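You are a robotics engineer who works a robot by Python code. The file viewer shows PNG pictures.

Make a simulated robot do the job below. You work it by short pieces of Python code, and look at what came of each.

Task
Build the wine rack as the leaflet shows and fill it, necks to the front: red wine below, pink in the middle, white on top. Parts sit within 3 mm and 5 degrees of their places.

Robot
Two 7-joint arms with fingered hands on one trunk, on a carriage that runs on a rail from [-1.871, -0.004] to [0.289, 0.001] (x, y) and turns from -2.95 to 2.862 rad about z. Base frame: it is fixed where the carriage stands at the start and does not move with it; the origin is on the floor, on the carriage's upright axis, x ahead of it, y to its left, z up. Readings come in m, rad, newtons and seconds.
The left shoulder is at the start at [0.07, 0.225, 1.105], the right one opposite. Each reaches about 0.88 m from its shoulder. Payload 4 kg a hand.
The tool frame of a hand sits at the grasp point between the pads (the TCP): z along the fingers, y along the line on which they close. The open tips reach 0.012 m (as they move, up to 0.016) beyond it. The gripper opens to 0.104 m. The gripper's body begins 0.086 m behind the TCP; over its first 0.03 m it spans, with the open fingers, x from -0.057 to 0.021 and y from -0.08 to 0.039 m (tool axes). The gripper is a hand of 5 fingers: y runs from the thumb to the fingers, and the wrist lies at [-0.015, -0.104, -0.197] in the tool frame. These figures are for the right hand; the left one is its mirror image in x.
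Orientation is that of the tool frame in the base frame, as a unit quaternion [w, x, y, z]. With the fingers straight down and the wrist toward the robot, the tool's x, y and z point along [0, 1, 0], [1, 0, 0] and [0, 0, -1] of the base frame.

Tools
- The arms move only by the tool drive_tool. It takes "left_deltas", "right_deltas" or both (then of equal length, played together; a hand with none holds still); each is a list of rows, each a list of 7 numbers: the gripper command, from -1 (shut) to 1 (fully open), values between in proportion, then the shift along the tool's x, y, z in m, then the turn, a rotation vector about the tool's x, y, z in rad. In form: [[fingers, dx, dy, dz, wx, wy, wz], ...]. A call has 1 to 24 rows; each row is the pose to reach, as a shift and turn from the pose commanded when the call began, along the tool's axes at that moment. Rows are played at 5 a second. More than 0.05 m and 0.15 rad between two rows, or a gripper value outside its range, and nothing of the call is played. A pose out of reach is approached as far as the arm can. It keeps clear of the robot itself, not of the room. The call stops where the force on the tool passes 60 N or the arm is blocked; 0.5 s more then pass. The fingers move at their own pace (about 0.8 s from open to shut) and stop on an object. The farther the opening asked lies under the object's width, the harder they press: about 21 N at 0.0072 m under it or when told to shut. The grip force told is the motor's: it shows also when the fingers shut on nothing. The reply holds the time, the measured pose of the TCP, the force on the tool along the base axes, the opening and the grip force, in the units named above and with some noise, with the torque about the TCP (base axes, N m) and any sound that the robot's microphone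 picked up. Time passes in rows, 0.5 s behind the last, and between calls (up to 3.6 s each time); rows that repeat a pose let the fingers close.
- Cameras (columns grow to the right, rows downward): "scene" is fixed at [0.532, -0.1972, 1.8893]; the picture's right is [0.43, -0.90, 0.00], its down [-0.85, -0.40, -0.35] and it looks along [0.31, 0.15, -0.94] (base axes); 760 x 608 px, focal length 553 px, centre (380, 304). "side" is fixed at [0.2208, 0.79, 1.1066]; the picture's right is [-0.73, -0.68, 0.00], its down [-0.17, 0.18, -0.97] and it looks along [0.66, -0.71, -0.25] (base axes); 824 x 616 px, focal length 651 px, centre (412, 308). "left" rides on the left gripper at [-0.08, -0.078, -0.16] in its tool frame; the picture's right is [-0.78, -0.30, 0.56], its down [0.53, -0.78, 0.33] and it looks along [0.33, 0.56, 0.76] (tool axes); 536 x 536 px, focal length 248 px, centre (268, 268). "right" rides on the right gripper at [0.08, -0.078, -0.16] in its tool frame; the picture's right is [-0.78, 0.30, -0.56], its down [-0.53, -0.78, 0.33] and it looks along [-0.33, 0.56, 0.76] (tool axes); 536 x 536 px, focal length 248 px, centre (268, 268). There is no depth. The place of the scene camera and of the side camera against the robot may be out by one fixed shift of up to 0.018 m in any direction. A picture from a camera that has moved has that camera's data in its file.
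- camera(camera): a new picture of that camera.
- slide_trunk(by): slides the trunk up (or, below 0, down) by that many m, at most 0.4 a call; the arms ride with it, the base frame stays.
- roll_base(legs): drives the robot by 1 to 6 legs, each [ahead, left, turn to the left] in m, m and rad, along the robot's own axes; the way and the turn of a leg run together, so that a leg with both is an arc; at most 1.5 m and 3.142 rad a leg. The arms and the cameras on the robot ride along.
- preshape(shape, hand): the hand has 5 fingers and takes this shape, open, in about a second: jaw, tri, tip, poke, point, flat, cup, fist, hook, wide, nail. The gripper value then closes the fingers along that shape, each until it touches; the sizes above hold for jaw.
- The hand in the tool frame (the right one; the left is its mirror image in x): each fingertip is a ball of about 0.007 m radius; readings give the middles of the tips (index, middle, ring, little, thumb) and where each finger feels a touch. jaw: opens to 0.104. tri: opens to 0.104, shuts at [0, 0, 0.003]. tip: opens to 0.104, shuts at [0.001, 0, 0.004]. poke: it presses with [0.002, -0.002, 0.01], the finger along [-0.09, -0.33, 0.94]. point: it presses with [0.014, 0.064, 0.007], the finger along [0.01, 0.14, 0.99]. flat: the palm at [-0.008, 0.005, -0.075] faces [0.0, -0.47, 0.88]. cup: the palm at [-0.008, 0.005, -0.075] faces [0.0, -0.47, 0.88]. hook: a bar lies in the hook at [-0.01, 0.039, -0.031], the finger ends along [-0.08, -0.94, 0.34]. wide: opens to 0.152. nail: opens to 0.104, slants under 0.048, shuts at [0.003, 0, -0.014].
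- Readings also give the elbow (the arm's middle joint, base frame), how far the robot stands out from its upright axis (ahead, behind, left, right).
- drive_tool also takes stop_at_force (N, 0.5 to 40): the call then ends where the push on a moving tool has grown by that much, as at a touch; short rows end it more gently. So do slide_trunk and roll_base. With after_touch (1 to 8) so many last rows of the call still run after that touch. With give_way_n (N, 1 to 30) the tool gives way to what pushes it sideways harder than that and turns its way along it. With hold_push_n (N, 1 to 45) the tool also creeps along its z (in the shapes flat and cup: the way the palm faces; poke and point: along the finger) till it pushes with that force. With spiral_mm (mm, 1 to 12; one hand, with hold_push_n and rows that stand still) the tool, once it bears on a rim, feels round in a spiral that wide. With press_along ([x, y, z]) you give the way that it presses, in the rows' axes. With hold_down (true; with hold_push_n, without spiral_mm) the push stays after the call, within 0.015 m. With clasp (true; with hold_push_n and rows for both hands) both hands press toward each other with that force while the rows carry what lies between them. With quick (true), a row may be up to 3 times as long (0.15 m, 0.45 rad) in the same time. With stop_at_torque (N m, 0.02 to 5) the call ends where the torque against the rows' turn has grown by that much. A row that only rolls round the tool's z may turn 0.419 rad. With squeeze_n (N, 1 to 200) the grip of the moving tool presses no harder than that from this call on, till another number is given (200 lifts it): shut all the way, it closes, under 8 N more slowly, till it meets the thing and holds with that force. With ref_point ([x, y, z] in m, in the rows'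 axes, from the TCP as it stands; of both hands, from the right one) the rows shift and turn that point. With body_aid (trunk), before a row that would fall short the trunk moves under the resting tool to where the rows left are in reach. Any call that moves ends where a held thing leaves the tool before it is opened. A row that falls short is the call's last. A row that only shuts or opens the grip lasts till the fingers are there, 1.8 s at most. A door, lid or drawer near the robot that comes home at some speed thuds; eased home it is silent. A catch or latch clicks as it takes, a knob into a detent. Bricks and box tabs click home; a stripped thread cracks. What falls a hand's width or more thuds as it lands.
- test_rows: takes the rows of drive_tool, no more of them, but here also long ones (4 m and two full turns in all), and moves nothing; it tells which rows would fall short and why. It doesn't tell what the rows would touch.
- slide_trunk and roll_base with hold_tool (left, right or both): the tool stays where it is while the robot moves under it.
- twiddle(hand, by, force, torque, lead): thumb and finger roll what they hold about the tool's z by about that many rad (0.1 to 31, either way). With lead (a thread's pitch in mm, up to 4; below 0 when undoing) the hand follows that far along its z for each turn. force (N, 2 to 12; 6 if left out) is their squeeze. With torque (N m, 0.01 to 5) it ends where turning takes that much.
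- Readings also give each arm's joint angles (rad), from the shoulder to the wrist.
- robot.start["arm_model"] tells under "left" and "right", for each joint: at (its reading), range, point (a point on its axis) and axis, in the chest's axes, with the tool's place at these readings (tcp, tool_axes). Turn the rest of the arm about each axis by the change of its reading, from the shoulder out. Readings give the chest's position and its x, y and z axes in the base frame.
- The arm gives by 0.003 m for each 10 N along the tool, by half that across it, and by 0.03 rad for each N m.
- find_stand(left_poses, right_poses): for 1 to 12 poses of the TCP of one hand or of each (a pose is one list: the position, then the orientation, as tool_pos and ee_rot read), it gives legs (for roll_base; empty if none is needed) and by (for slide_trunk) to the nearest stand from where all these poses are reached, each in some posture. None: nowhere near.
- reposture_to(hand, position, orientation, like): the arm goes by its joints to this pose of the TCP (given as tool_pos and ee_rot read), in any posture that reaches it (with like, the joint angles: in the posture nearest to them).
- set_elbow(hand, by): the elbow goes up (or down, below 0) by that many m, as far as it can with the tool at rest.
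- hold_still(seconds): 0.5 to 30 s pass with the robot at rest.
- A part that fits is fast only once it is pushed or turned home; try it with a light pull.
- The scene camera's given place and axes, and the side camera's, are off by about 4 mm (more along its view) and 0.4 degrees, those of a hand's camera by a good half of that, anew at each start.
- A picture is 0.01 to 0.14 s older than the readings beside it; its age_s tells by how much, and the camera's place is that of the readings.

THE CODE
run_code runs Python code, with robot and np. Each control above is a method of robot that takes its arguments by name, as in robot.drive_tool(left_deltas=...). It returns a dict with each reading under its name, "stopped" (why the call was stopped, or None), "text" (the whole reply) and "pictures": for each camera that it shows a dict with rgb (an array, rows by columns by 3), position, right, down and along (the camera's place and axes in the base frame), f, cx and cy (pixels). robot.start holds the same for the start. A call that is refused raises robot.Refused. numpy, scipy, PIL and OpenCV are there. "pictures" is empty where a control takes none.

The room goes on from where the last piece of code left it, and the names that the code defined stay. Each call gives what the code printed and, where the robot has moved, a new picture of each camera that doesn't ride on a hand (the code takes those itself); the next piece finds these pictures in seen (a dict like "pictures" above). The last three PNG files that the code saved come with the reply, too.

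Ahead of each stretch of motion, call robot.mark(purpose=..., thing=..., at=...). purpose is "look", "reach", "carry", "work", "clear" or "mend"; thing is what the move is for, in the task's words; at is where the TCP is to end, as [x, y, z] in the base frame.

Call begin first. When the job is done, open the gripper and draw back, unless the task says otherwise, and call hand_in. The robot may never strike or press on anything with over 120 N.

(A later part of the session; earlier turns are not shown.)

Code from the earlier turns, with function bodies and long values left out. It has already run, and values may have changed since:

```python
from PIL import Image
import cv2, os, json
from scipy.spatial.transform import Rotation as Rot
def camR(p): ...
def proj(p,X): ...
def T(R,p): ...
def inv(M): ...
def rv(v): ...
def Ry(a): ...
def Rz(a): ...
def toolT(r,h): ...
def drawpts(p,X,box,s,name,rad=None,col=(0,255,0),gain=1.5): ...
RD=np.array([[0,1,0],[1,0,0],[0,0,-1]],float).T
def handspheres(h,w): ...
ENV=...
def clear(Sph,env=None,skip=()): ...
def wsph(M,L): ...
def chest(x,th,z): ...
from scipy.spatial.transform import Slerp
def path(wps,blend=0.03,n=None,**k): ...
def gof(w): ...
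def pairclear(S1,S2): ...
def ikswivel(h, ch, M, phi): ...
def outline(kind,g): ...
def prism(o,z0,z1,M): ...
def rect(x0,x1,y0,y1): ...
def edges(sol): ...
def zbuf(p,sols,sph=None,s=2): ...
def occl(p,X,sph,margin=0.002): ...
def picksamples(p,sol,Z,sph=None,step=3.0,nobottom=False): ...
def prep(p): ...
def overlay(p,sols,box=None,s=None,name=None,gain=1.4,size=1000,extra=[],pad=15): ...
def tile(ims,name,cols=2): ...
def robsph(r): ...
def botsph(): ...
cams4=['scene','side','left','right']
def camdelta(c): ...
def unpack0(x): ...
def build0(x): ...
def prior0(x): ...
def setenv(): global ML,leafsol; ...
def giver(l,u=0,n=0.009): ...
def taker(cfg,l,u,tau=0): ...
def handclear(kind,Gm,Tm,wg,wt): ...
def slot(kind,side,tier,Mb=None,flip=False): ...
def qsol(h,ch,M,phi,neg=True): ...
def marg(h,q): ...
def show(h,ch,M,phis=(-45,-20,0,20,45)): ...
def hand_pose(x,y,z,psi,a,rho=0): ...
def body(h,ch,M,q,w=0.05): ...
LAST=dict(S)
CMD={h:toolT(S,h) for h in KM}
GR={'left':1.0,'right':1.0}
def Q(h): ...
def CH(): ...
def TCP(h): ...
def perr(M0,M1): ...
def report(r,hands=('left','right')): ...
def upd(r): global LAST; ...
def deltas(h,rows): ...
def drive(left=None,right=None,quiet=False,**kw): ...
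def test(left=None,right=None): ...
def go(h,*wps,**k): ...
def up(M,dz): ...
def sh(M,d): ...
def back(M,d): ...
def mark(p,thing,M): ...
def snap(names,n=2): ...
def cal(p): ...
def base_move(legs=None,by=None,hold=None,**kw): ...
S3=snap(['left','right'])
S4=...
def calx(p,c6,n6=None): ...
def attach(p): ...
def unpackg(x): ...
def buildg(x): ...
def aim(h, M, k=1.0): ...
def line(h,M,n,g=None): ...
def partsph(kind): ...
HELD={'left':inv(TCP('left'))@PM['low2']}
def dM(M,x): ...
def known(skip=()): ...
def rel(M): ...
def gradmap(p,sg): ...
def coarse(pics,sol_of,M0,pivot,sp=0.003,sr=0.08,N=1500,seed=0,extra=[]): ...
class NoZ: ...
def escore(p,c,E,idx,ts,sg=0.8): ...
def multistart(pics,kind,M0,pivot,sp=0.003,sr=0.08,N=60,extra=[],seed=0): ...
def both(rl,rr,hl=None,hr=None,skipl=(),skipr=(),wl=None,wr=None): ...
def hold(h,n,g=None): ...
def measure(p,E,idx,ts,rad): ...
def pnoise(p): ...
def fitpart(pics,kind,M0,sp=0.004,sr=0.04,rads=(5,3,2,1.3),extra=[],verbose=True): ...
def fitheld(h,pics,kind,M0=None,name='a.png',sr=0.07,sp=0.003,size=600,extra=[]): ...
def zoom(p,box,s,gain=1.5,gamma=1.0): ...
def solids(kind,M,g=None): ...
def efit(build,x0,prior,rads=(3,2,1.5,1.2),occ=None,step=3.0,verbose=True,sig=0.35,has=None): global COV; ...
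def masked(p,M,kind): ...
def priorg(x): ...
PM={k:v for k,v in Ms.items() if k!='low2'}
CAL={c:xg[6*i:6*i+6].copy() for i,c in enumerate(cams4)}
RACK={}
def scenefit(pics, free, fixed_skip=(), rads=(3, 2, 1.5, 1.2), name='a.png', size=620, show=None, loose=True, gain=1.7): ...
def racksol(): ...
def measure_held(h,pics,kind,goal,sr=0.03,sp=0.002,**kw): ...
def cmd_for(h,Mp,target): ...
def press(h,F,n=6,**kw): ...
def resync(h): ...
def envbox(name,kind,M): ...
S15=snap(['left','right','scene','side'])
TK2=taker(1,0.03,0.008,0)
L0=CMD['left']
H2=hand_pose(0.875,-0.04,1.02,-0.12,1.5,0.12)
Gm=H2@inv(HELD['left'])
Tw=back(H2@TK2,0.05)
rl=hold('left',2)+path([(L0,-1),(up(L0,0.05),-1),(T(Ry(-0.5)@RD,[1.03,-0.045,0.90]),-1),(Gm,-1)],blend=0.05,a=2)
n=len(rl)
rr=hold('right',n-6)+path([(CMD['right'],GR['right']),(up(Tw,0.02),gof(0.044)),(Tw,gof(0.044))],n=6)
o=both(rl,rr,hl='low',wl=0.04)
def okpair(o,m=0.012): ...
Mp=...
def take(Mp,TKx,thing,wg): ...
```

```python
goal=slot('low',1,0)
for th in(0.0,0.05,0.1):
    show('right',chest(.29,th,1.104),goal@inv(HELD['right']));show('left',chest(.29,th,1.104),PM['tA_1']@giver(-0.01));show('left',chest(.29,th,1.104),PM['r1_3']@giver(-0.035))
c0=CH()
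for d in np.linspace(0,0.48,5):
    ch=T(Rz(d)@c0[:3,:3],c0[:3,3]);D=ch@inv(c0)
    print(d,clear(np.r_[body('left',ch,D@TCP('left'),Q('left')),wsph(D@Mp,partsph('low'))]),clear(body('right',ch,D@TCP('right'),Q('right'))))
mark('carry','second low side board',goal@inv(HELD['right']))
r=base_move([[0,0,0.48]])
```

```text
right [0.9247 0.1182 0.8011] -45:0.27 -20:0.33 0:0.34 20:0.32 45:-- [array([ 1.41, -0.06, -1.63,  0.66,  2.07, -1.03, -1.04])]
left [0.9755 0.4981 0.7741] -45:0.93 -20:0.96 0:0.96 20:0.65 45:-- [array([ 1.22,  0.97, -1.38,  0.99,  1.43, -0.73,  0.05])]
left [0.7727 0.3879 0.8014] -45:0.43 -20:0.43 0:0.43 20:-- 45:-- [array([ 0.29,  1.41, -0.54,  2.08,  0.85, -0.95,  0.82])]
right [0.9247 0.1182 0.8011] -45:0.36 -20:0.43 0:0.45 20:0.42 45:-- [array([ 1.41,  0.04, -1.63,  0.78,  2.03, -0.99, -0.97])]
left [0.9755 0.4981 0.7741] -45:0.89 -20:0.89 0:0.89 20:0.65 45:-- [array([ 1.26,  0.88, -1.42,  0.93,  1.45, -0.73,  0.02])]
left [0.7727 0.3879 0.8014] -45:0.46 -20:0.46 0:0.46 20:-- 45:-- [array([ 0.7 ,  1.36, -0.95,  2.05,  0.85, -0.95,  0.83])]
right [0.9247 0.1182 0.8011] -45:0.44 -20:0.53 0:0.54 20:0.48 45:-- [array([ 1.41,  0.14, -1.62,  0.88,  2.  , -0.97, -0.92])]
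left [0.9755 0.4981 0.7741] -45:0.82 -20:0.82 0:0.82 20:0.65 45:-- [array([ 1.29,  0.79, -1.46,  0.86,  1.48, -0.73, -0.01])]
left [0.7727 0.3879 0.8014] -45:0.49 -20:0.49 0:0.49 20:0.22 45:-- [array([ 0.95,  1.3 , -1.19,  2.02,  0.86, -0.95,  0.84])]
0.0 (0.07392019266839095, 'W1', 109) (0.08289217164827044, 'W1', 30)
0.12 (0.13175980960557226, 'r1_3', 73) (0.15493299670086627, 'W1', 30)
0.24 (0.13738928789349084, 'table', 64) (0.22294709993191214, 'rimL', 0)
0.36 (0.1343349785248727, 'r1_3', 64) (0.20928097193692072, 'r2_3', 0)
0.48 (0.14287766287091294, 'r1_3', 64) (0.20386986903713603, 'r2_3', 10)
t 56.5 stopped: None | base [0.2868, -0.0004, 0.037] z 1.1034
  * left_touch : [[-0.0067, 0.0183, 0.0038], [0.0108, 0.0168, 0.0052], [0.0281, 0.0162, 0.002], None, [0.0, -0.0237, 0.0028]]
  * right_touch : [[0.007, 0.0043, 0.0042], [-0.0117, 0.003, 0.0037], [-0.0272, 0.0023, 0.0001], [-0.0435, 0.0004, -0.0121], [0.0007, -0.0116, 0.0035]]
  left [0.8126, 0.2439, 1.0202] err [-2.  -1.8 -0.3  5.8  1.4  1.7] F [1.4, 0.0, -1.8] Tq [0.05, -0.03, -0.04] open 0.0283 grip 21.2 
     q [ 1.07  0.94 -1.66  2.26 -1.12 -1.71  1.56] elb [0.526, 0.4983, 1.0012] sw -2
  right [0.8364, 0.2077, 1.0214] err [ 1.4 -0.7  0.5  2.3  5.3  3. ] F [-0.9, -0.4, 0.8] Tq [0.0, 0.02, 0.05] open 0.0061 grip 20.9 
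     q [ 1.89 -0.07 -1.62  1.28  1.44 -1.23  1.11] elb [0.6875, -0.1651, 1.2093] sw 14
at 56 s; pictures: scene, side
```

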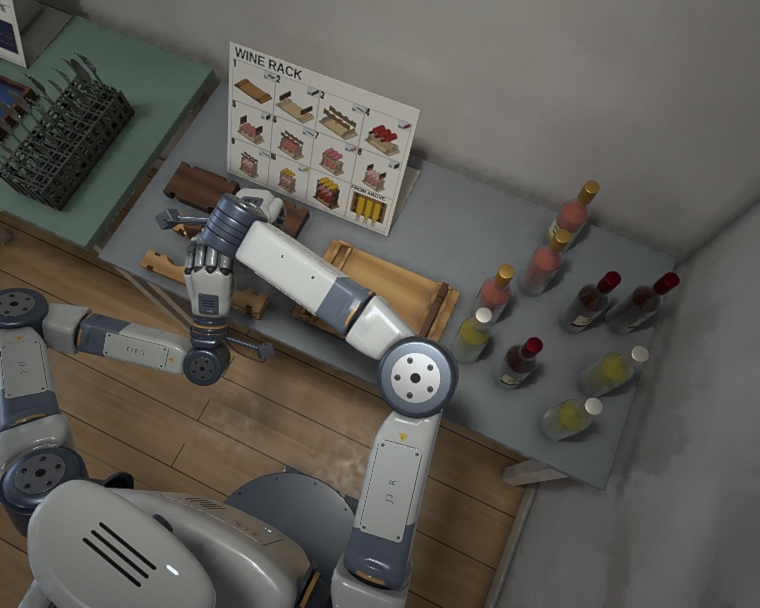

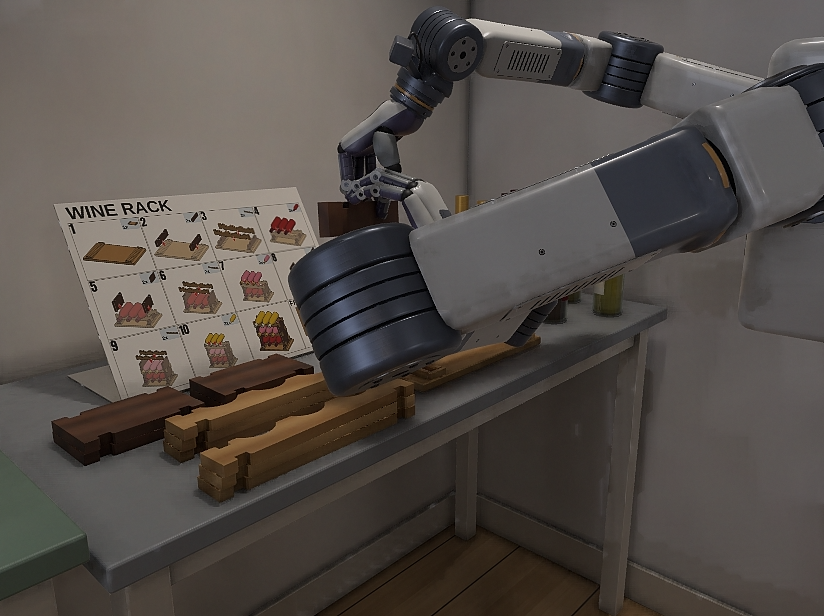

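```python
def rmix(M0,M1,t): return Slerp([0,1],Rot.from_matrix([M0[:3,:3],M1[:3,:3]]))(t).as_matrix()
def plan_release(w_open,Lnext,Pp,delay=4,lmid=None,rmid=None,bk=0.04,gl=None,rup=0.05):
    L0=CMD['left'];g=gof(w_open);gl=g if gl is None else gl;Lb=back(L0,bk)
    lm=T(rmix(L0,Lnext,0.5),(Lb[:3,3]+Lnext[:3,3])/2+[0.0,0.02,0.0] if lmid is None else lmid)
    rl=path([(L0,g),(Lb,g),(lm,gl),(Lnext,gl)],blend=0.03,a=1)
    R0=CMD['right'];wp=[(R0,-1)]+([] if rmid is None else [(T(rmix(R0,Pp,rmid[3]),rmid[:3]),-1)])+[(up(Pp,rup),-1),(Pp,-1)]
    rr=hold('right',delay)+path(wp,blend=0.05,a=2)
    return rl,rr
Gr=PM['r1_3']@giver(-0.0345,0,0.005)
Pp=up(goal,0.024)@inv(HELD['right'])
rl,rr=plan_release(0.064,up(Gr,0.04),Pp,delay=2,lmid=[0.80,0.34,0.92],rmid=[0.90,0.14,0.97,0.6],gl=gof(0.068))
o=both(rl,rr,hr='low',wr=0.014)
```

```text
left n 14 err 0.0000 lim 0.06 | hand 0.029 r1_3 s0 r12 | arm 0.179 green s4 r0 | q [ 1.34  1.44 -1.55  2.08  0.96 -0.93  0.86] elb [0.4  0.56 1.09]
right n 14 err 0.0000 lim 0.33 | hand 0.013 rimL s69 r13 | arm 0.074 W1 s6 r13 | q [ 1.38  0.02 -1.42  0.77  1.84 -1.11 -0.93] elb [ 0.7  -0.2   1.04]
pair [0.014, 0.009, -0.009, -0.012, -0.001, 0.037, 0.075, 0.11, 0.134, 0.155, 0.184, 0.22, 0.231, 0.231]
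test: ['every row is in reach']
at 56 s; pictures: scene, side
```

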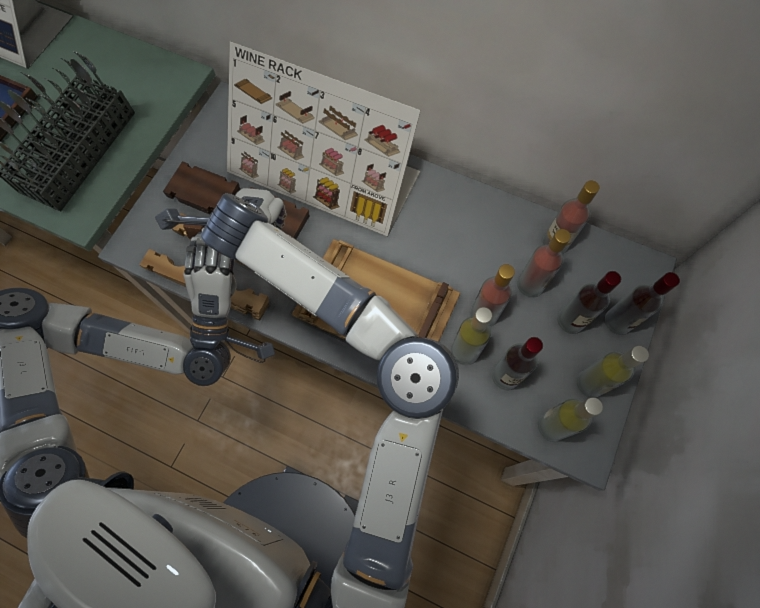

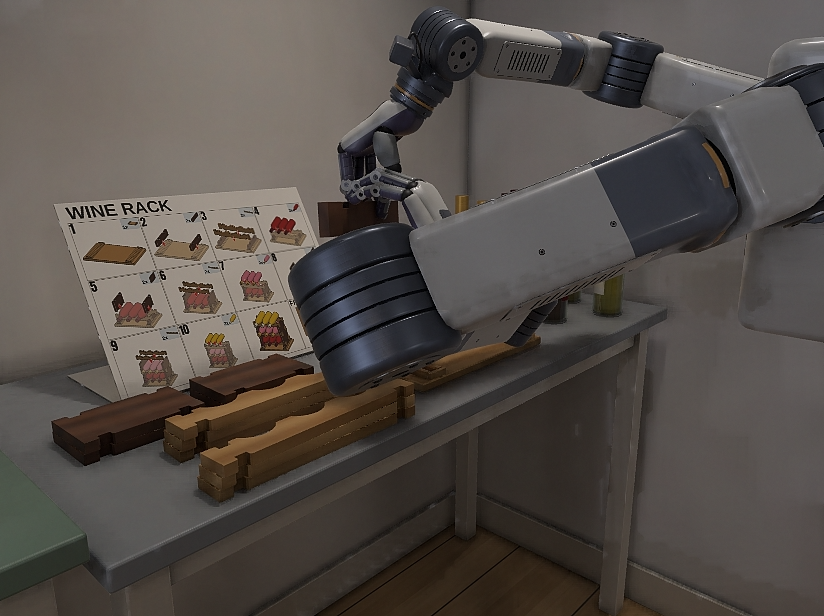

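```python
def plan_release(w_open,Lnext,Pp,lmid=None,rmid=None,bk=0.025,fw=0.06,gl=None,rup=0.05,ldelay=0,la=3):
    L0=CMD['left'];g=gof(w_open);gl=g if gl is None else gl;Lb=back(L0,bk)
    lm=T(rmix(L0,Lnext,0.5),(Lb[:3,3]+Lnext[:3,3])/2+[0.0,0.02,0.0] if lmid is None else lmid)
    rl=path([(L0,g),(Lb,g)],n=2,a=0,b=0)+[(Lb,g)]*ldelay+path([(Lb,g),(lm,gl),(Lnext,gl)],blend=0.05,a=la)
    R0=CMD['right'];wp=[(R0,-1),(sh(R0,L0[:3,2]*fw),-1)]+([] if rmid is None else [(T(rmix(R0,Pp,rmid[3]),rmid[:3]),-1)])+[(up(Pp,rup),-1),(Pp,-1)]
    rr=path(wp,blend=0.04,a=2)
    return rl,rr
rl,rr=plan_release(0.064,up(Gr,0.04),Pp,lmid=[0.81,0.35,0.92],rmid=[0.91,0.15,0.96,0.6],gl=gof(0.068))
o=both(rl,rr,hr='low',wr=0.014)
```

```text
left n 16 err 0.0000 lim 0.10 | hand 0.029 r1_3 s0 r15 | arm 0.178 r1_3 s9 r0 | q [ 1.35  1.44 -1.56  2.08  0.96 -0.93  0.86] elb [0.4  0.56 1.09]
right n 16 err 0.0000 lim 0.25 | hand 0.013 rimL s69 r12 | arm 0.074 W1 s6 r12 | q [ 1.37  0.02 -1.41  0.77  1.82 -1.11 -0.93] elb [ 0.7  -0.2   1.04]
pair [0.015, 0.034, 0.057, 0.037, 0.017, 0.031, 0.065, 0.105, 0.142, 0.167, 0.202, 0.211, 0.219, 0.225, 0.229, 0.231]
test: ['every row is in reach']
at 56 s; pictures: scene, side
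```

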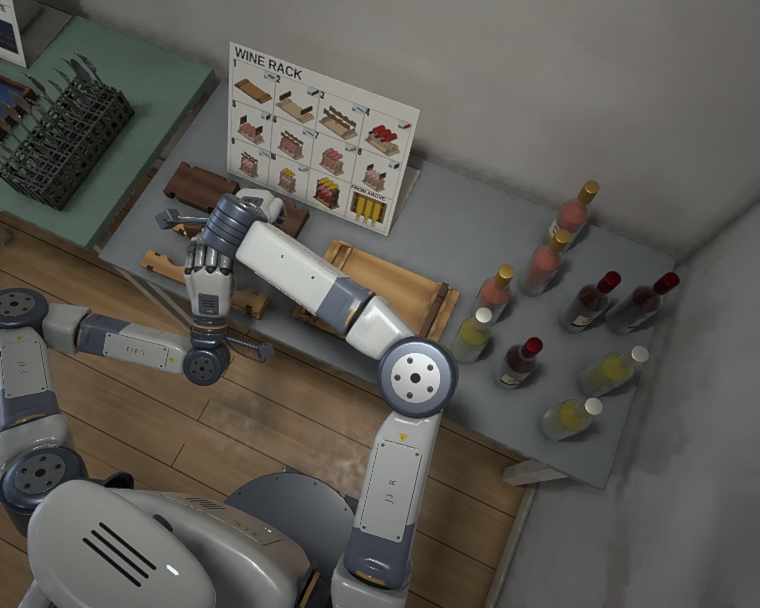

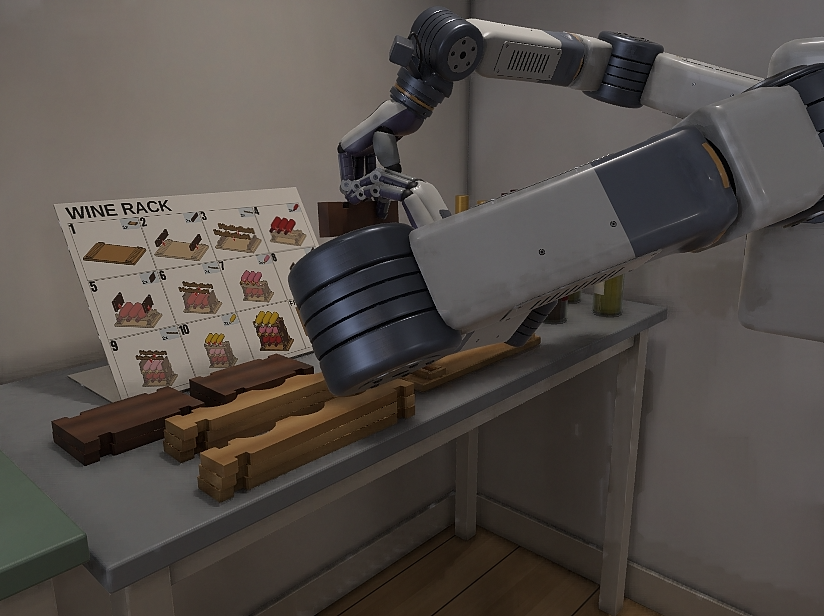

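```python
def do_release(rl,rr):
    r=drive(left=[(CMD['left'],rl[0][1])],quiet=True);print('released: left',r['left_opening'],'right',r['right_opening'],r['right_grip_force'],r.get('right_touch'))
    assert r['right_opening']>0.003 and r['left_grip_force']<2 and not r['stopped']
    HELD.pop('left',None);return drive(left=rl,right=rr)
r=do_release(rl,rr)
Sx=snap(cams4)
Mp=measure_held('right',[Sx[c] for c in('scene','side','right')],'low',goal)
```

```text
released: left 0.0632 right 0.0053 21.2 [[0.0082, 0.0058, 0.0045], [-0.0117, 0.0032, 0.0046], [-0.0274, 0.0004, -0.0008], [-0.0419, 0.0002, -0.0117], [0.0004, -0.0091, 0.0032]]
t 61.3 stopped: None | base [0.2868, -0.0005, 0.038] z 1.1053
  * right_touch : [[0.0054, 0.0048, 0.0043], [-0.0102, 0.0025, 0.0047], [-0.0263, 0.0006, 0.0003], [-0.0407, -0.0014, -0.0125], [-0.0012, -0.0101, 0.003]]
  * left joints allow a turn about the tool's z of : [3.491, -2.269]
  * right joints allow a turn about the tool's z of : [2.443, -0.175]
  left [0.769, 0.3864, 0.838] err [-3.8 -1.   0.6  2.8  0.1  2. ] F [0.2, -0.1, 0.3] Tq [-0.03, 0.01, -0.04] open 0.0653 grip 0.0 
     q [ 1.33  1.44 -1.54  2.1   0.95 -0.94  0.87] elb [0.3962, 0.5668, 1.0905] sw 5
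  right [0.9255, 0.1191, 0.8247] err [ 0.8  0.9 -0.4  7.3  2.3  7.6] F [0.9, -0.1, 0.5] Tq [0.03, -0.02, 0.01] open 0.0052 grip 21.2 
     q [ 1.36  0.02 -1.39  0.76  1.81 -1.12 -0.94] elb [0.6987, -0.1935, 1.0356] sw -14
multi [  4.5  -2.7  -2.5   3.  -17.7 -74.8] [0.76 0.75 0.73 0.71 0.69 0.64 0.5  0.48]
fit: [(638, 0.11), (962, 0.2), (1206, 0.18)]
  obj 0 low moved [ -0.6   1.5  -1.2   1.9 -67.6 -37.2] sd [0.2 0.1 0.3 3.6 4.4 2.3]
  pic shifts [[0.1, -0.0, 0.0, -0.0, -0.0, 0.1], [-0.0, 0.0, -0.0, -0.1, 0.0, -0.0], [-1.7, 1.0, 0.3, -0.6, 2.4, 0.1]]
  in-hand change [ 4.1 -4.3 -1.1  0.4 -6.4  4.9]  part vs goal [ 4.9 19.4 -1.9  0.8 -6.   4.8]
at 61 s; pictures: scene, side, a.png
```

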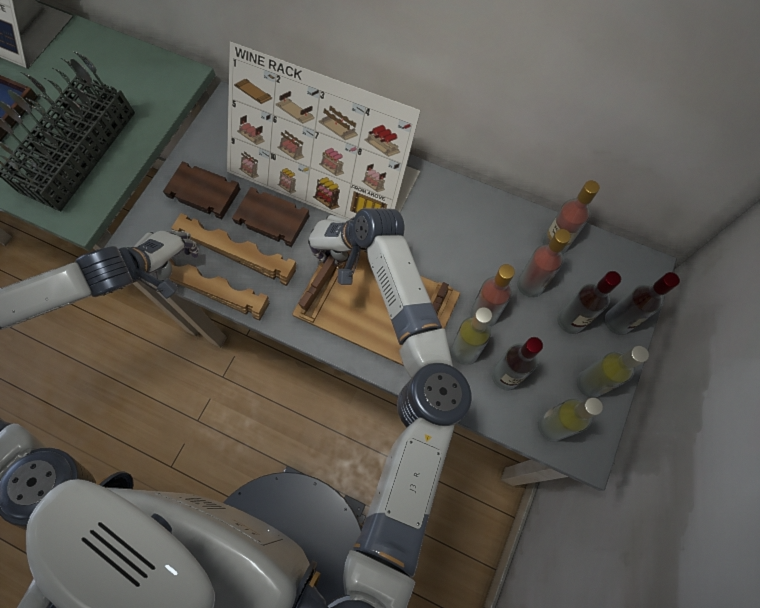

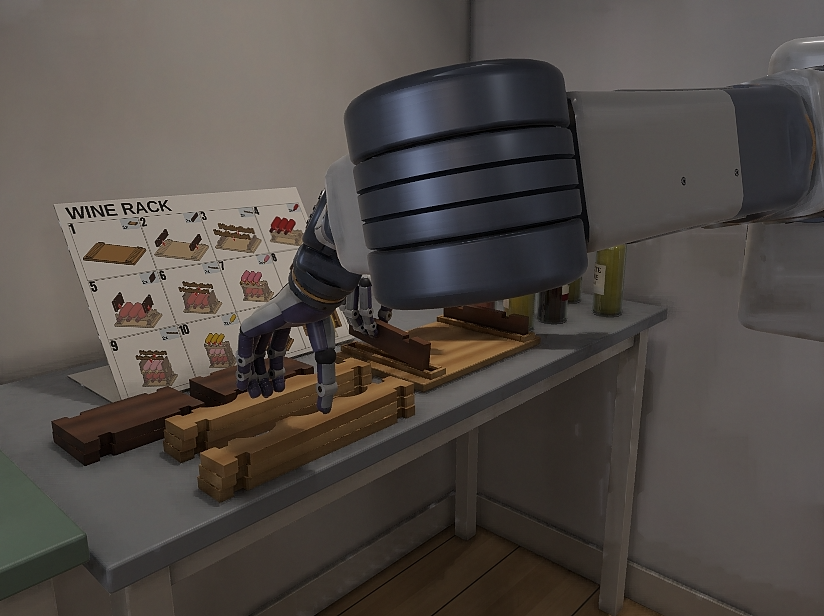

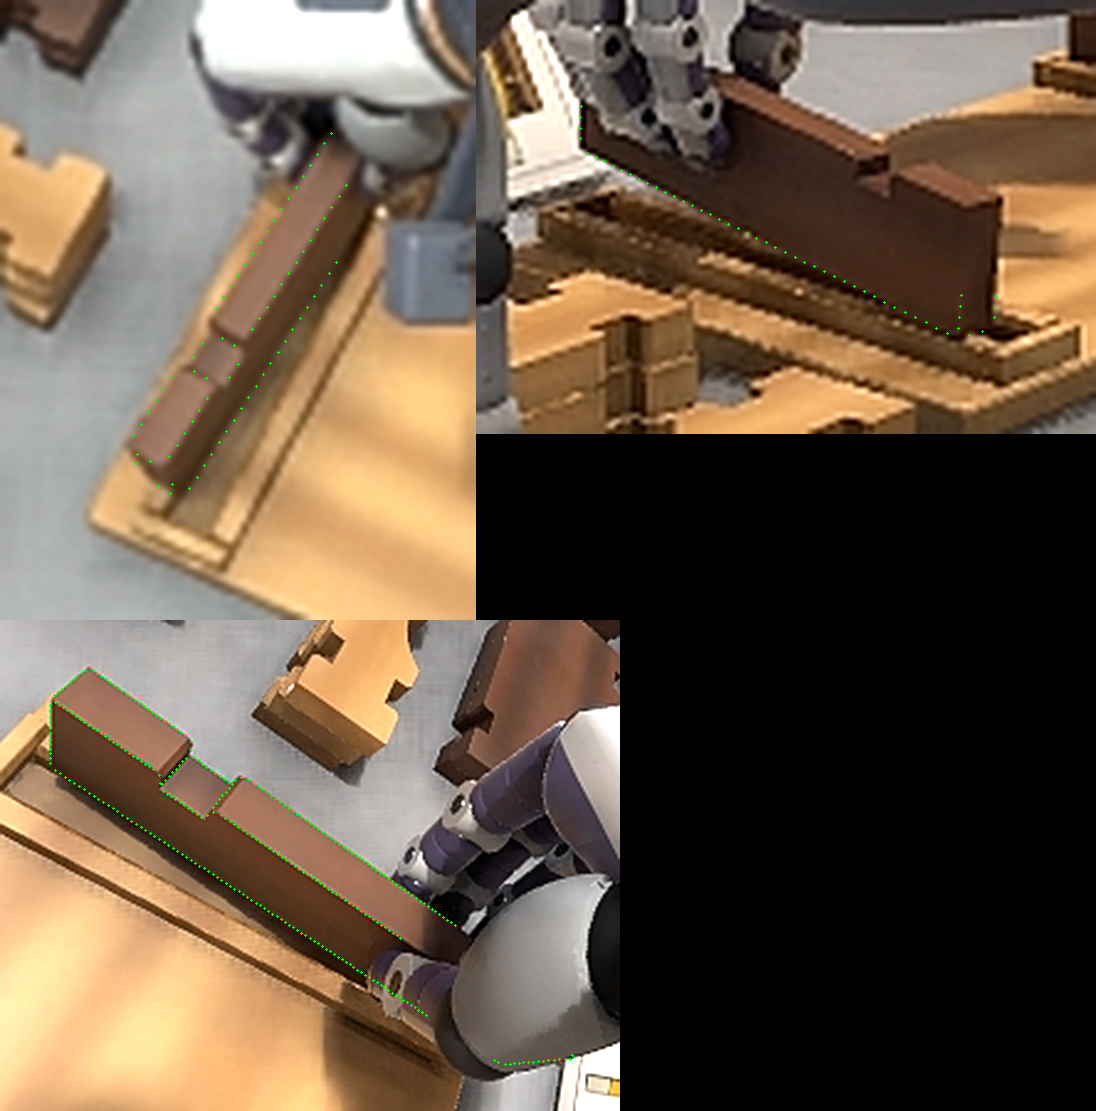

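```python
Mc=cmd_for('right',Mp,up(goal,0.015))
M1=cmd_for('right',Mp,T(rmix(Mp,goal,0.5),up(goal,0.021)[:3,3]*0.5+Mp[:3,3]*0.5))
r=drive(right=[(M1,-1),(up(Mc,0.003),-1),(Mc,-1)])
Sx=snap(['scene','side','right'])
Mp=measure_held('right',list(Sx.values()),'low',goal,sr=0.02,sp=0.001)
```

```text
t 62.5 stopped: None | base [0.2868, -0.0005, 0.038] z 1.1053
  * right_touch : [[0.0045, 0.0053, 0.0044], [-0.0104, 0.0037, 0.0032], [-0.0276, 0.0013, 0.0002], [-0.0415, -0.001, -0.0117], [-0.0014, -0.0096, 0.0031]]
  * right joints allow a turn about the tool's z of : [2.443, 0.0]
  right [0.9217, 0.1214, 0.8187] err [ 1.   2.   0.2 -0.6  5.1  3.8] F [-1.2, 0.3, -0.7] Tq [-0.01, 0.01, -0.01] open 0.0055 grip 21.1 
     q [ 1.37 -0.14 -1.35  0.44  1.88 -1.3  -1.16] elb [0.6933, -0.1428, 1.0419] sw -16
multi [  1.    1.8  -2.8 -12.1   2.1 -23.8] [0.78 0.73 0.72 0.7  0.7  0.7  0.7  0.69]
fit: [(688, 0.12), (939, 0.21), (1114, 0.18)]
  obj 0 low moved [-1.5  0.3 -1.1 -0.5 13.1  4.6] sd [0.2 0.1 0.3 3.7 4.7 2.4]
  pic shifts [[0.0, -0.0, 0.2, -0.1, -0.0, 0.1], [-0.1, 0.1, -0.0, -0.3, 0.0, 0.1], [-1.4, -0.0, -0.2, -0.3, 0.4, -1.9]]
  in-hand change [-0.6 -3.8 -2.6 -0.7 -1.1 -0.9]  part vs goal [-0.4 12.  -3.7 -1.2 -1.3 -1. ]
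at 63 s; pictures: scene, side, a.png
```

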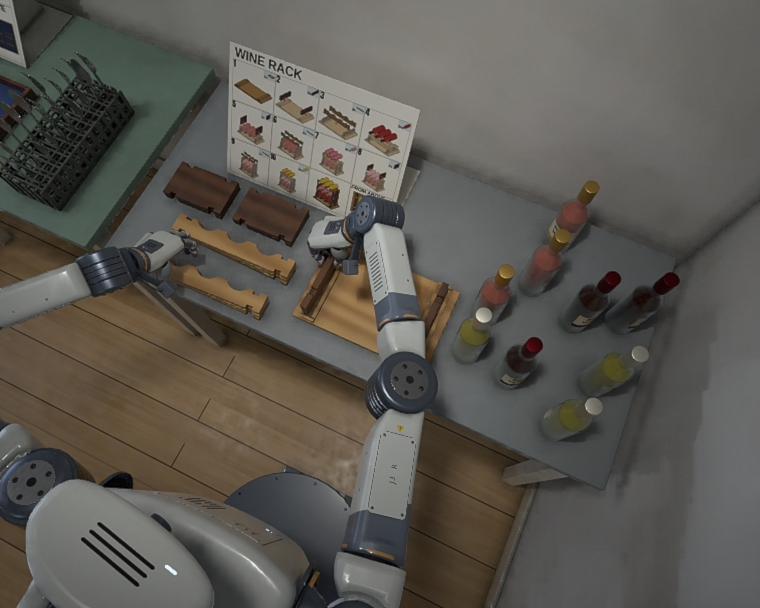

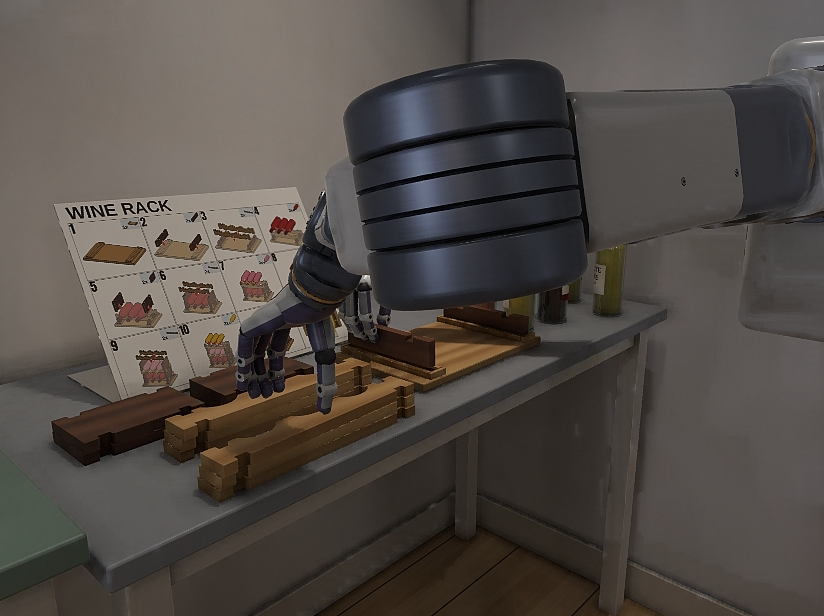

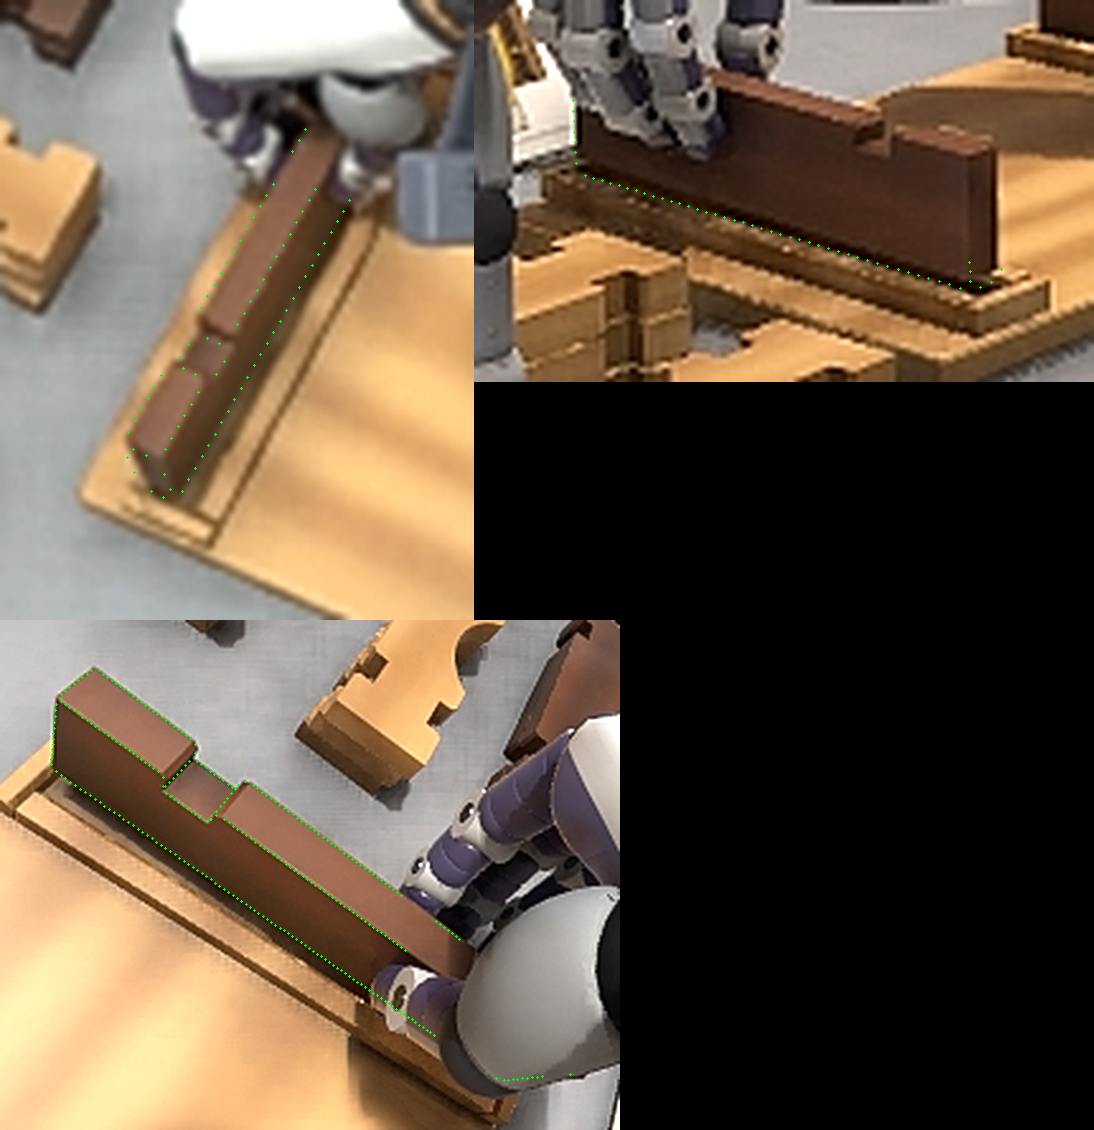

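```python
def woodmap(p):
    if 'wood' not in p:
        im=cv2.GaussianBlur(prep(p),(0,0),0.6);p['wood']=np.log((im[...,0]+0.02)/(im[...,2]+0.02)).astype(np.float32)
    return p['wood']
WTH={'scene':0.16,'side':0.25,'left':0.22,'right':0.16}
def picksamples(p,sol,Z,sph=None,step=3.0,nobottom=False,colour=True):
    E,N,K=edges(sol);c=np.array(p['position']);R=camR(p);v=c-E.mean(1);v/=np.linalg.norm(v,axis=1)[:,None];f=np.einsum('ijk,ik->ij',N,v)
    ok=(f.max(1)>0.03)&(((E-c)@R[2]).min(1)>0.03)&~((f.min(1)>0)&((N[:,0]*N[:,1]).sum(1)>0.6))
    if nobottom: ok&=K!=0
    ii=np.where(ok)[0]
    if not len(ii): return np.zeros(0,int),np.zeros(0)
    l=np.linalg.norm(proj(p,E[ii,1])-proj(p,E[ii,0]),axis=1);ii=ii[l>2.5];l=np.minimum(l[l>2.5],1500)
    if not len(ii): return np.zeros(0,int),np.zeros(0)
    n=np.maximum(1,((l-2)/step).astype(int));idx=np.repeat(ii,n);k=np.arange(n.sum())-np.repeat(np.cumsum(n)-n,n);L=np.repeat(l,n);ts=(1+(k+.5)/np.repeat(n,n)*(L-2))/L
    X=E[idx,0]+(E[idx,1]-E[idx,0])*ts[:,None];uv=proj(p,X);H,W=p['rgb'].shape[:2];dz=(X-c)@R[2]
    ok=(uv[:,0]>5)&(uv[:,0]<W-5)&(uv[:,1]>5)&(uv[:,1]<H-5);iu=np.clip((uv*2).astype(int),0,[2*W-1,2*H-1])
    ok&=Z[iu[:,1],iu[:,0]]>dz-0.002-2.0*dz/p['f']
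    if sph is not None and len(sph):
        s2=sph.copy()
        if colour: s2[:,3]=np.where(s2[:,3]>0.04,s2[:,3]*0.72,s2[:,3])
        ok&=~occl(p,X,s2,0.001)
    if colour and ok.any():
        tg=proj(p,E[idx,1])-proj(p,E[idx,0]);tg/=np.linalg.norm(tg,axis=1)[:,None];nr=np.c_[-tg[:,1],tg[:,0]]
        out=np.sign(((proj(p,X+1e-4*N[idx].sum(1))-uv)*nr).sum(1))[:,None];w=woodmap(p)
        def at(u): u=(u-.5).astype(np.float32);return cv2.remap(w,u[None,:,0],u[None,:,1],cv2.INTER_LINEAR)[0]
        ok&=np.maximum(at(uv-out*nr*1.5),at(uv-out*nr*3.0))>WTH[p['name']]
    return idx[ok],ts[ok]
def attach(p):
    prep(p);woodmap(p)
    if 'sph' not in p: p['sph']=np.r_[robsph(p['state']),botsph()] if len(botsph()) else robsph(p['state'])
    return p
def multistart(pics,kind,M0,pivot,sp=0.003,sr=0.08,N=60,extra=[],seed=0):
    rng=np.random.default_rng(seed);ps=[attach(p) for p in pics];cs=[calx(p,CAL[p['name']]) for p in ps];sol=solids(kind,M0);E0,N0,_=edges(sol)
    sm=[(p,c)+picksamples(c,sol,zbuf(c,sol+extra),p['sph'],4.0,colour=False) for p,c in zip(ps,cs)];sm=[s for s in sm if len(s[2])>3];sg0=np.r_[np.ones(3)*sp,np.ones(3)*sr];out=[]
    def woody(p,c,Y,nn,nr):
        uv=proj(c,Y);o=np.sign(((proj(c,Y+1e-4*nn)-uv)*nr).sum(1))[:,None];return o
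    def at(p,u): u=(u-.5).astype(np.float32);return cv2.remap(woodmap(p),u[None,:,0],u[None,:,1],cv2.INTER_LINEAR)[0]>WTH[p['name']]
    for k in range(N):
        x=rng.normal(size=6)*sg0*(k>0)
        for rad in(7,6,5,4,3,2,1.5):
            R=rv(x[3:]);E=(E0-pivot)@R.T+pivot+x[:3];Hs=np.diag(1/sg0**2);b=x/sg0**2;wd=[]
            for p,c,idx,ts in sm:
                uv,nr,w=measure(c,E,idx,ts,rad);Y=E[idx,0]+(E[idx,1]-E[idx,0])*ts[:,None];Rc=camR(c);Yc=(Y-c['position'])@Rc.T;r=((proj(c,Y)-uv)*nr).sum(1)
                o=woody(p,c,Y,N0[idx].sum(1)@R.T,nr);w=w*at(p,uv-o*nr*2.0);wd.append(at(p,proj(c,Y)-o*nr*2.0))
                g=np.c_[nr,-(nr*Yc[:,:2]).sum(1)/Yc[:,2]]*(c['f']/Yc[:,2:])@Rc;J=np.c_[g,np.cross(Y-pivot-x[:3],g)];w=w/(1+(r/(0.5*rad))**2)/0.5
                Hs+=J.T@(J*w[:,None]);b+=J.T@(w*r)
            x=x-np.linalg.solve(Hs,b)
        R=rv(x[3:]);E=(E0-pivot)@R.T+pivot+x[:3];v=[escore(p,c,E,idx,ts)*w for (p,c,idx,ts),w in zip(sm,wd)];wt=np.array([len(a)**.5 for a in v]);sc=(np.array([a.mean() for a in v])*wt).sum()/wt.sum()-0.001*((x/sg0)**2).sum()
        out.append((sc,x))
    out.sort(key=lambda a:-a[0]);x=out[0][1];print('multi',np.round(x*1000,1),np.round([o[0] for o in out[:N:max(1,N//8)]],2));R=rv(x[3:])
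    return T(R@M0[:3,:3],R@(M0[:3,3]-pivot)+pivot+x[:3])
tile([(np.clip((woodmap(Sx[c])-WTH[c])*4+0.5,0,1)*255).astype(np.uint8)[...,None].repeat(3,2) for c in Sx]+[(np.clip((woodmap(S15['left'])-WTH['left'])*4+0.5,0,1)*255).astype(np.uint8)[...,None].repeat(3,2)],'b.png')
Mp=measure_held('right',list(Sx.values()),'low',goal,sr=0.02,sp=0.002)
```

```text
multi [   1.5   -0.2   -1.6 -117.4   -1.9   -2.5] [0.78 0.78 0.78 0.78 0.78 0.78 0.78 0.77]
fit: [(713, 0.13), (1128, 0.22), (1045, 0.18)]
  obj 0 low moved [-1.1 -0.1 -0.7 -5.6 -4.5 -0.6] sd [0.2 0.1 0.3 4.1 5.  2.5]
  pic shifts [[0.0, -0.1, 0.2, -0.0, -0.0, 0.1], [-0.1, 0.1, 0.0, -0.2, 0.1, 0.0], [-1.3, -0.0, -0.1, -0.4, 0.7, -1.9]]
  in-hand change [ 0.4 -2.2  1.8 -7.  -0.3  0.5]  part vs goal [-0.   9.9 -1.8 -8.2 -1.5 -0.6]
at 63 s; pictures: b.png, a.png
```

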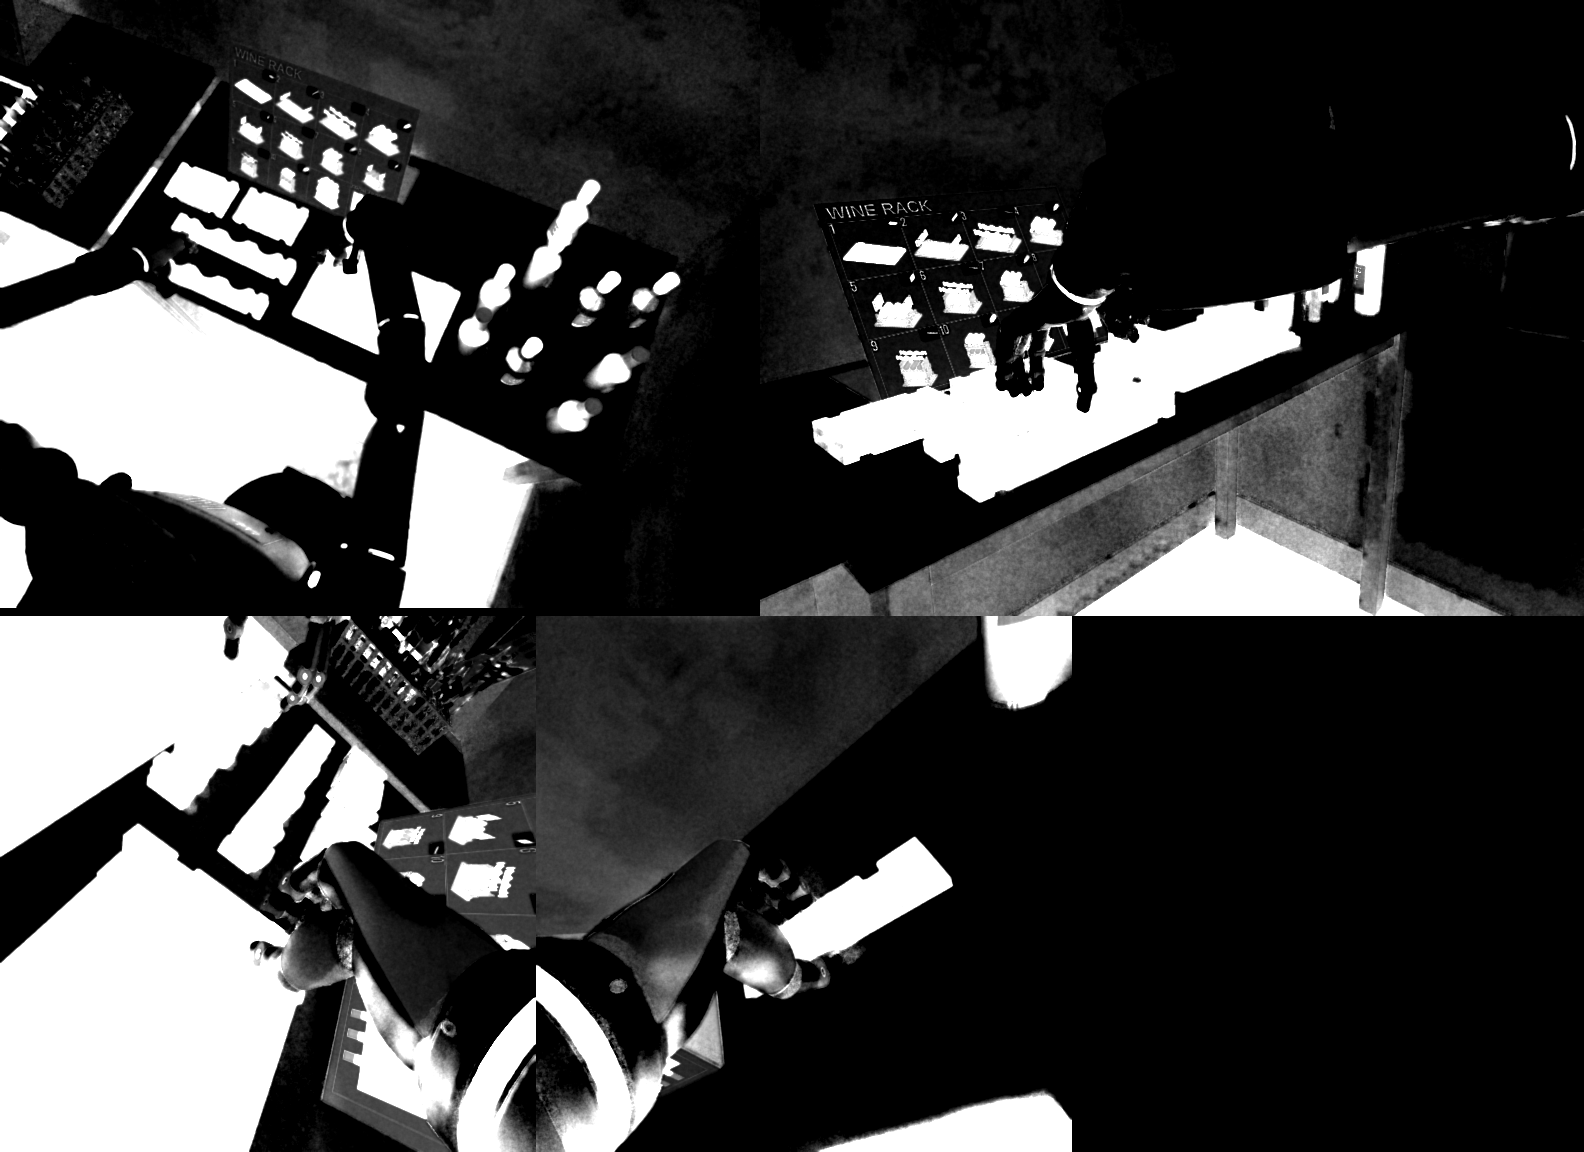

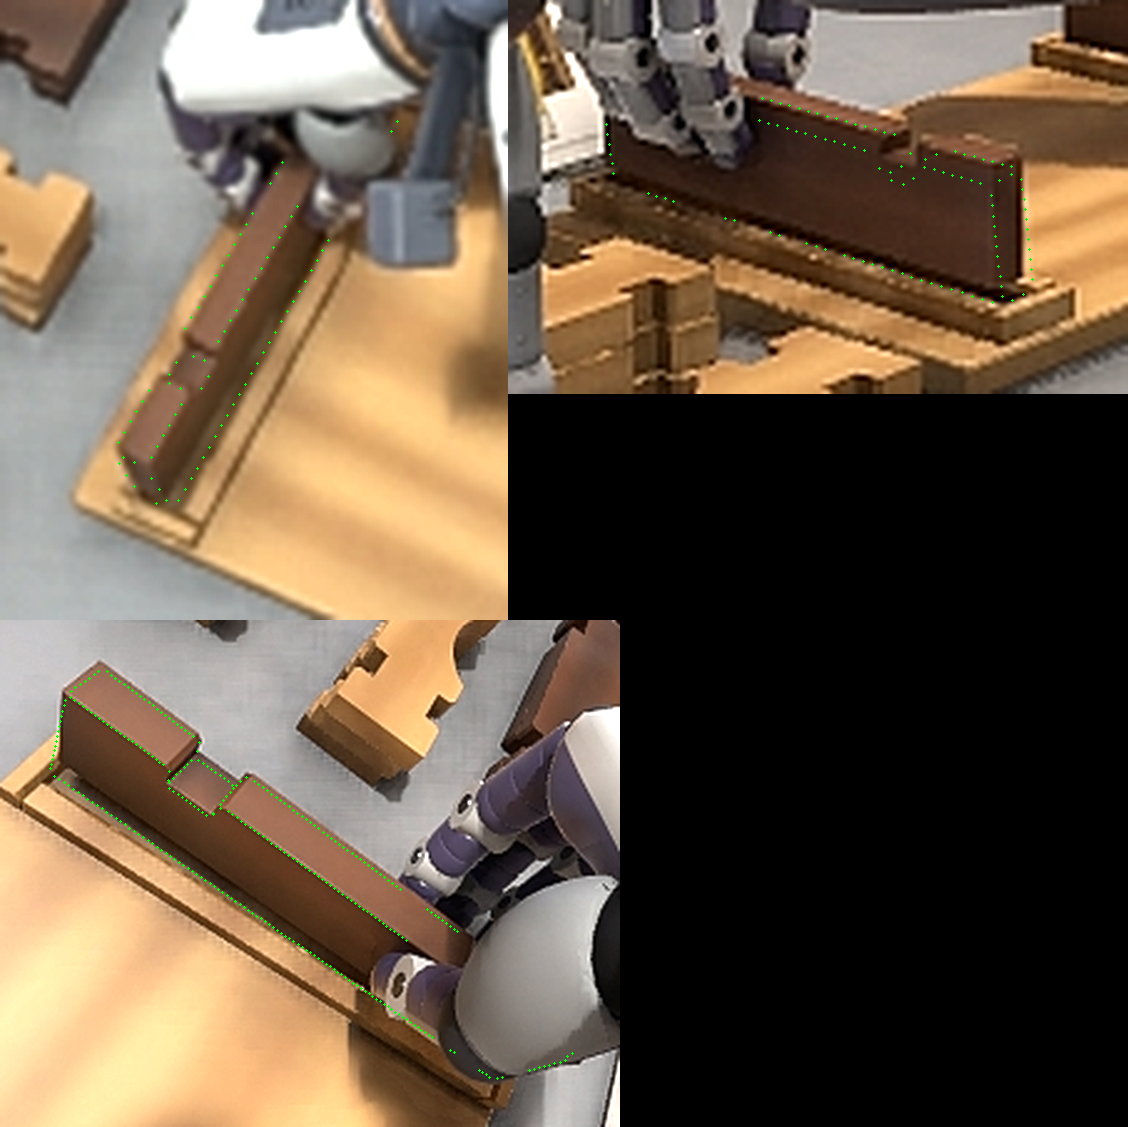

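```python
def handspheres(h,w):
    a=w/2+0.007;k=(a-0.007)/0.052;zt=0.004
    L=[]
    def cap(p,q,r0,r1,n):
        for t in np.linspace(0,1,n): L.append(np.r_[np.array(p)*(1-t)+np.array(q)*t,r0*(1-t)+r1*t])
    for x0,x1,my,mz,py0,py1,pz,dz in [(0.012,0.006,0.025,-0.072,0.032,0.048,-0.029,0),(-0.012,-0.011,0.032,-0.078,0.044,0.064,-0.030,0),(-0.033,-0.028,0.029,-0.078,0.040,0.058,-0.034,-0.004),(-0.048,-0.043,0.018,-0.082,0.026,0.042,-0.046,-0.017)]:
        pip=[(x0+x1)/2,py0+(py1-py0)*k,pz]
        cap([x1,a,zt+dz],pip,0.0075,0.009,6);cap(pip,[x0,my,mz],0.009,0.01,4)
    tb=np.array([0,-0.026,-0.085]);tt=np.array([0,-a,0.003]);tm=np.array([0,-0.034-0.009*k,-0.046]);ip=np.array([0,-a-0.016*(1-k)+0.004*k,-0.014])
    cap(tt,ip,0.0075,0.009,3);cap(ip*.67+tm*.33,tm,0.009,0.012,3);cap(tm*.8+tb*.2,tb,0.015,0.016,4)
    for x in (0.006,-0.017,-0.041): cap([x,0.018,-0.084],[-0.015+(x+0.017)*.45,-0.04,-0.112],0.017,0.024,4)
    cap([-0.015,-0.055,-0.132],[-0.015,-0.075,-0.158],0.037,0.038,2)
    L.append([-0.015,-0.104,-0.197,0.055])
    cap([0.02,-0.08,-0.165],[0.07,-0.085,-0.17],0.012,0.012,3);L.append([0.085,-0.086,-0.172,0.024])
    L=np.array(L)
    if h=='left': L[:,0]*=-1
    return L
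ims=[]
for p,h in((Sx['right'],'right'),(S4['left'],'left'),(S3['right'],'right')):
    Hs=wsph(toolT(p['state'],h),handspheres(h,max(p['state'][h+'_opening'],0.008)))[:62];drawpts(calx(p,CAL[h]),Hs[:,:3],(130,200,410,440),2.5,'t.png',rad=Hs[:,3]);ims.append(np.array(Image.open('t.png')))
tile(ims,'b.png')
def gridzoom(p,box,s,gain=1.6,gamma=0.8):
    im=zoom(p,box,s,gain,gamma).copy();st=10 if s>=6 else 20
    for x in range(-(-box[0]//st)*st,box[2],st): cv2.line(im,(int((x-box[0])*s),0),(int((x-box[0])*s),8),(0,255,255));cv2.putText(im,str(x),(int((x-box[0])*s)-12,20),0,0.4,(0,255,255))
    for y in range(-(-box[1]//st)*st,box[3],st): cv2.line(im,(0,int((y-box[1])*s)),(8,int((y-box[1])*s)),(0,255,255));cv2.putText(im,str(y),(10,int((y-box[1])*s)+4),0,0.4,(0,255,255))
    return im
tile([gridzoom(Sx['right'],(100,200,300,380),5),gridzoom(Sx['side'],(340,310,450,385),8)],'a.png',1)
```

```text
at 63 s; pictures: t.png, b.png, a.png
```

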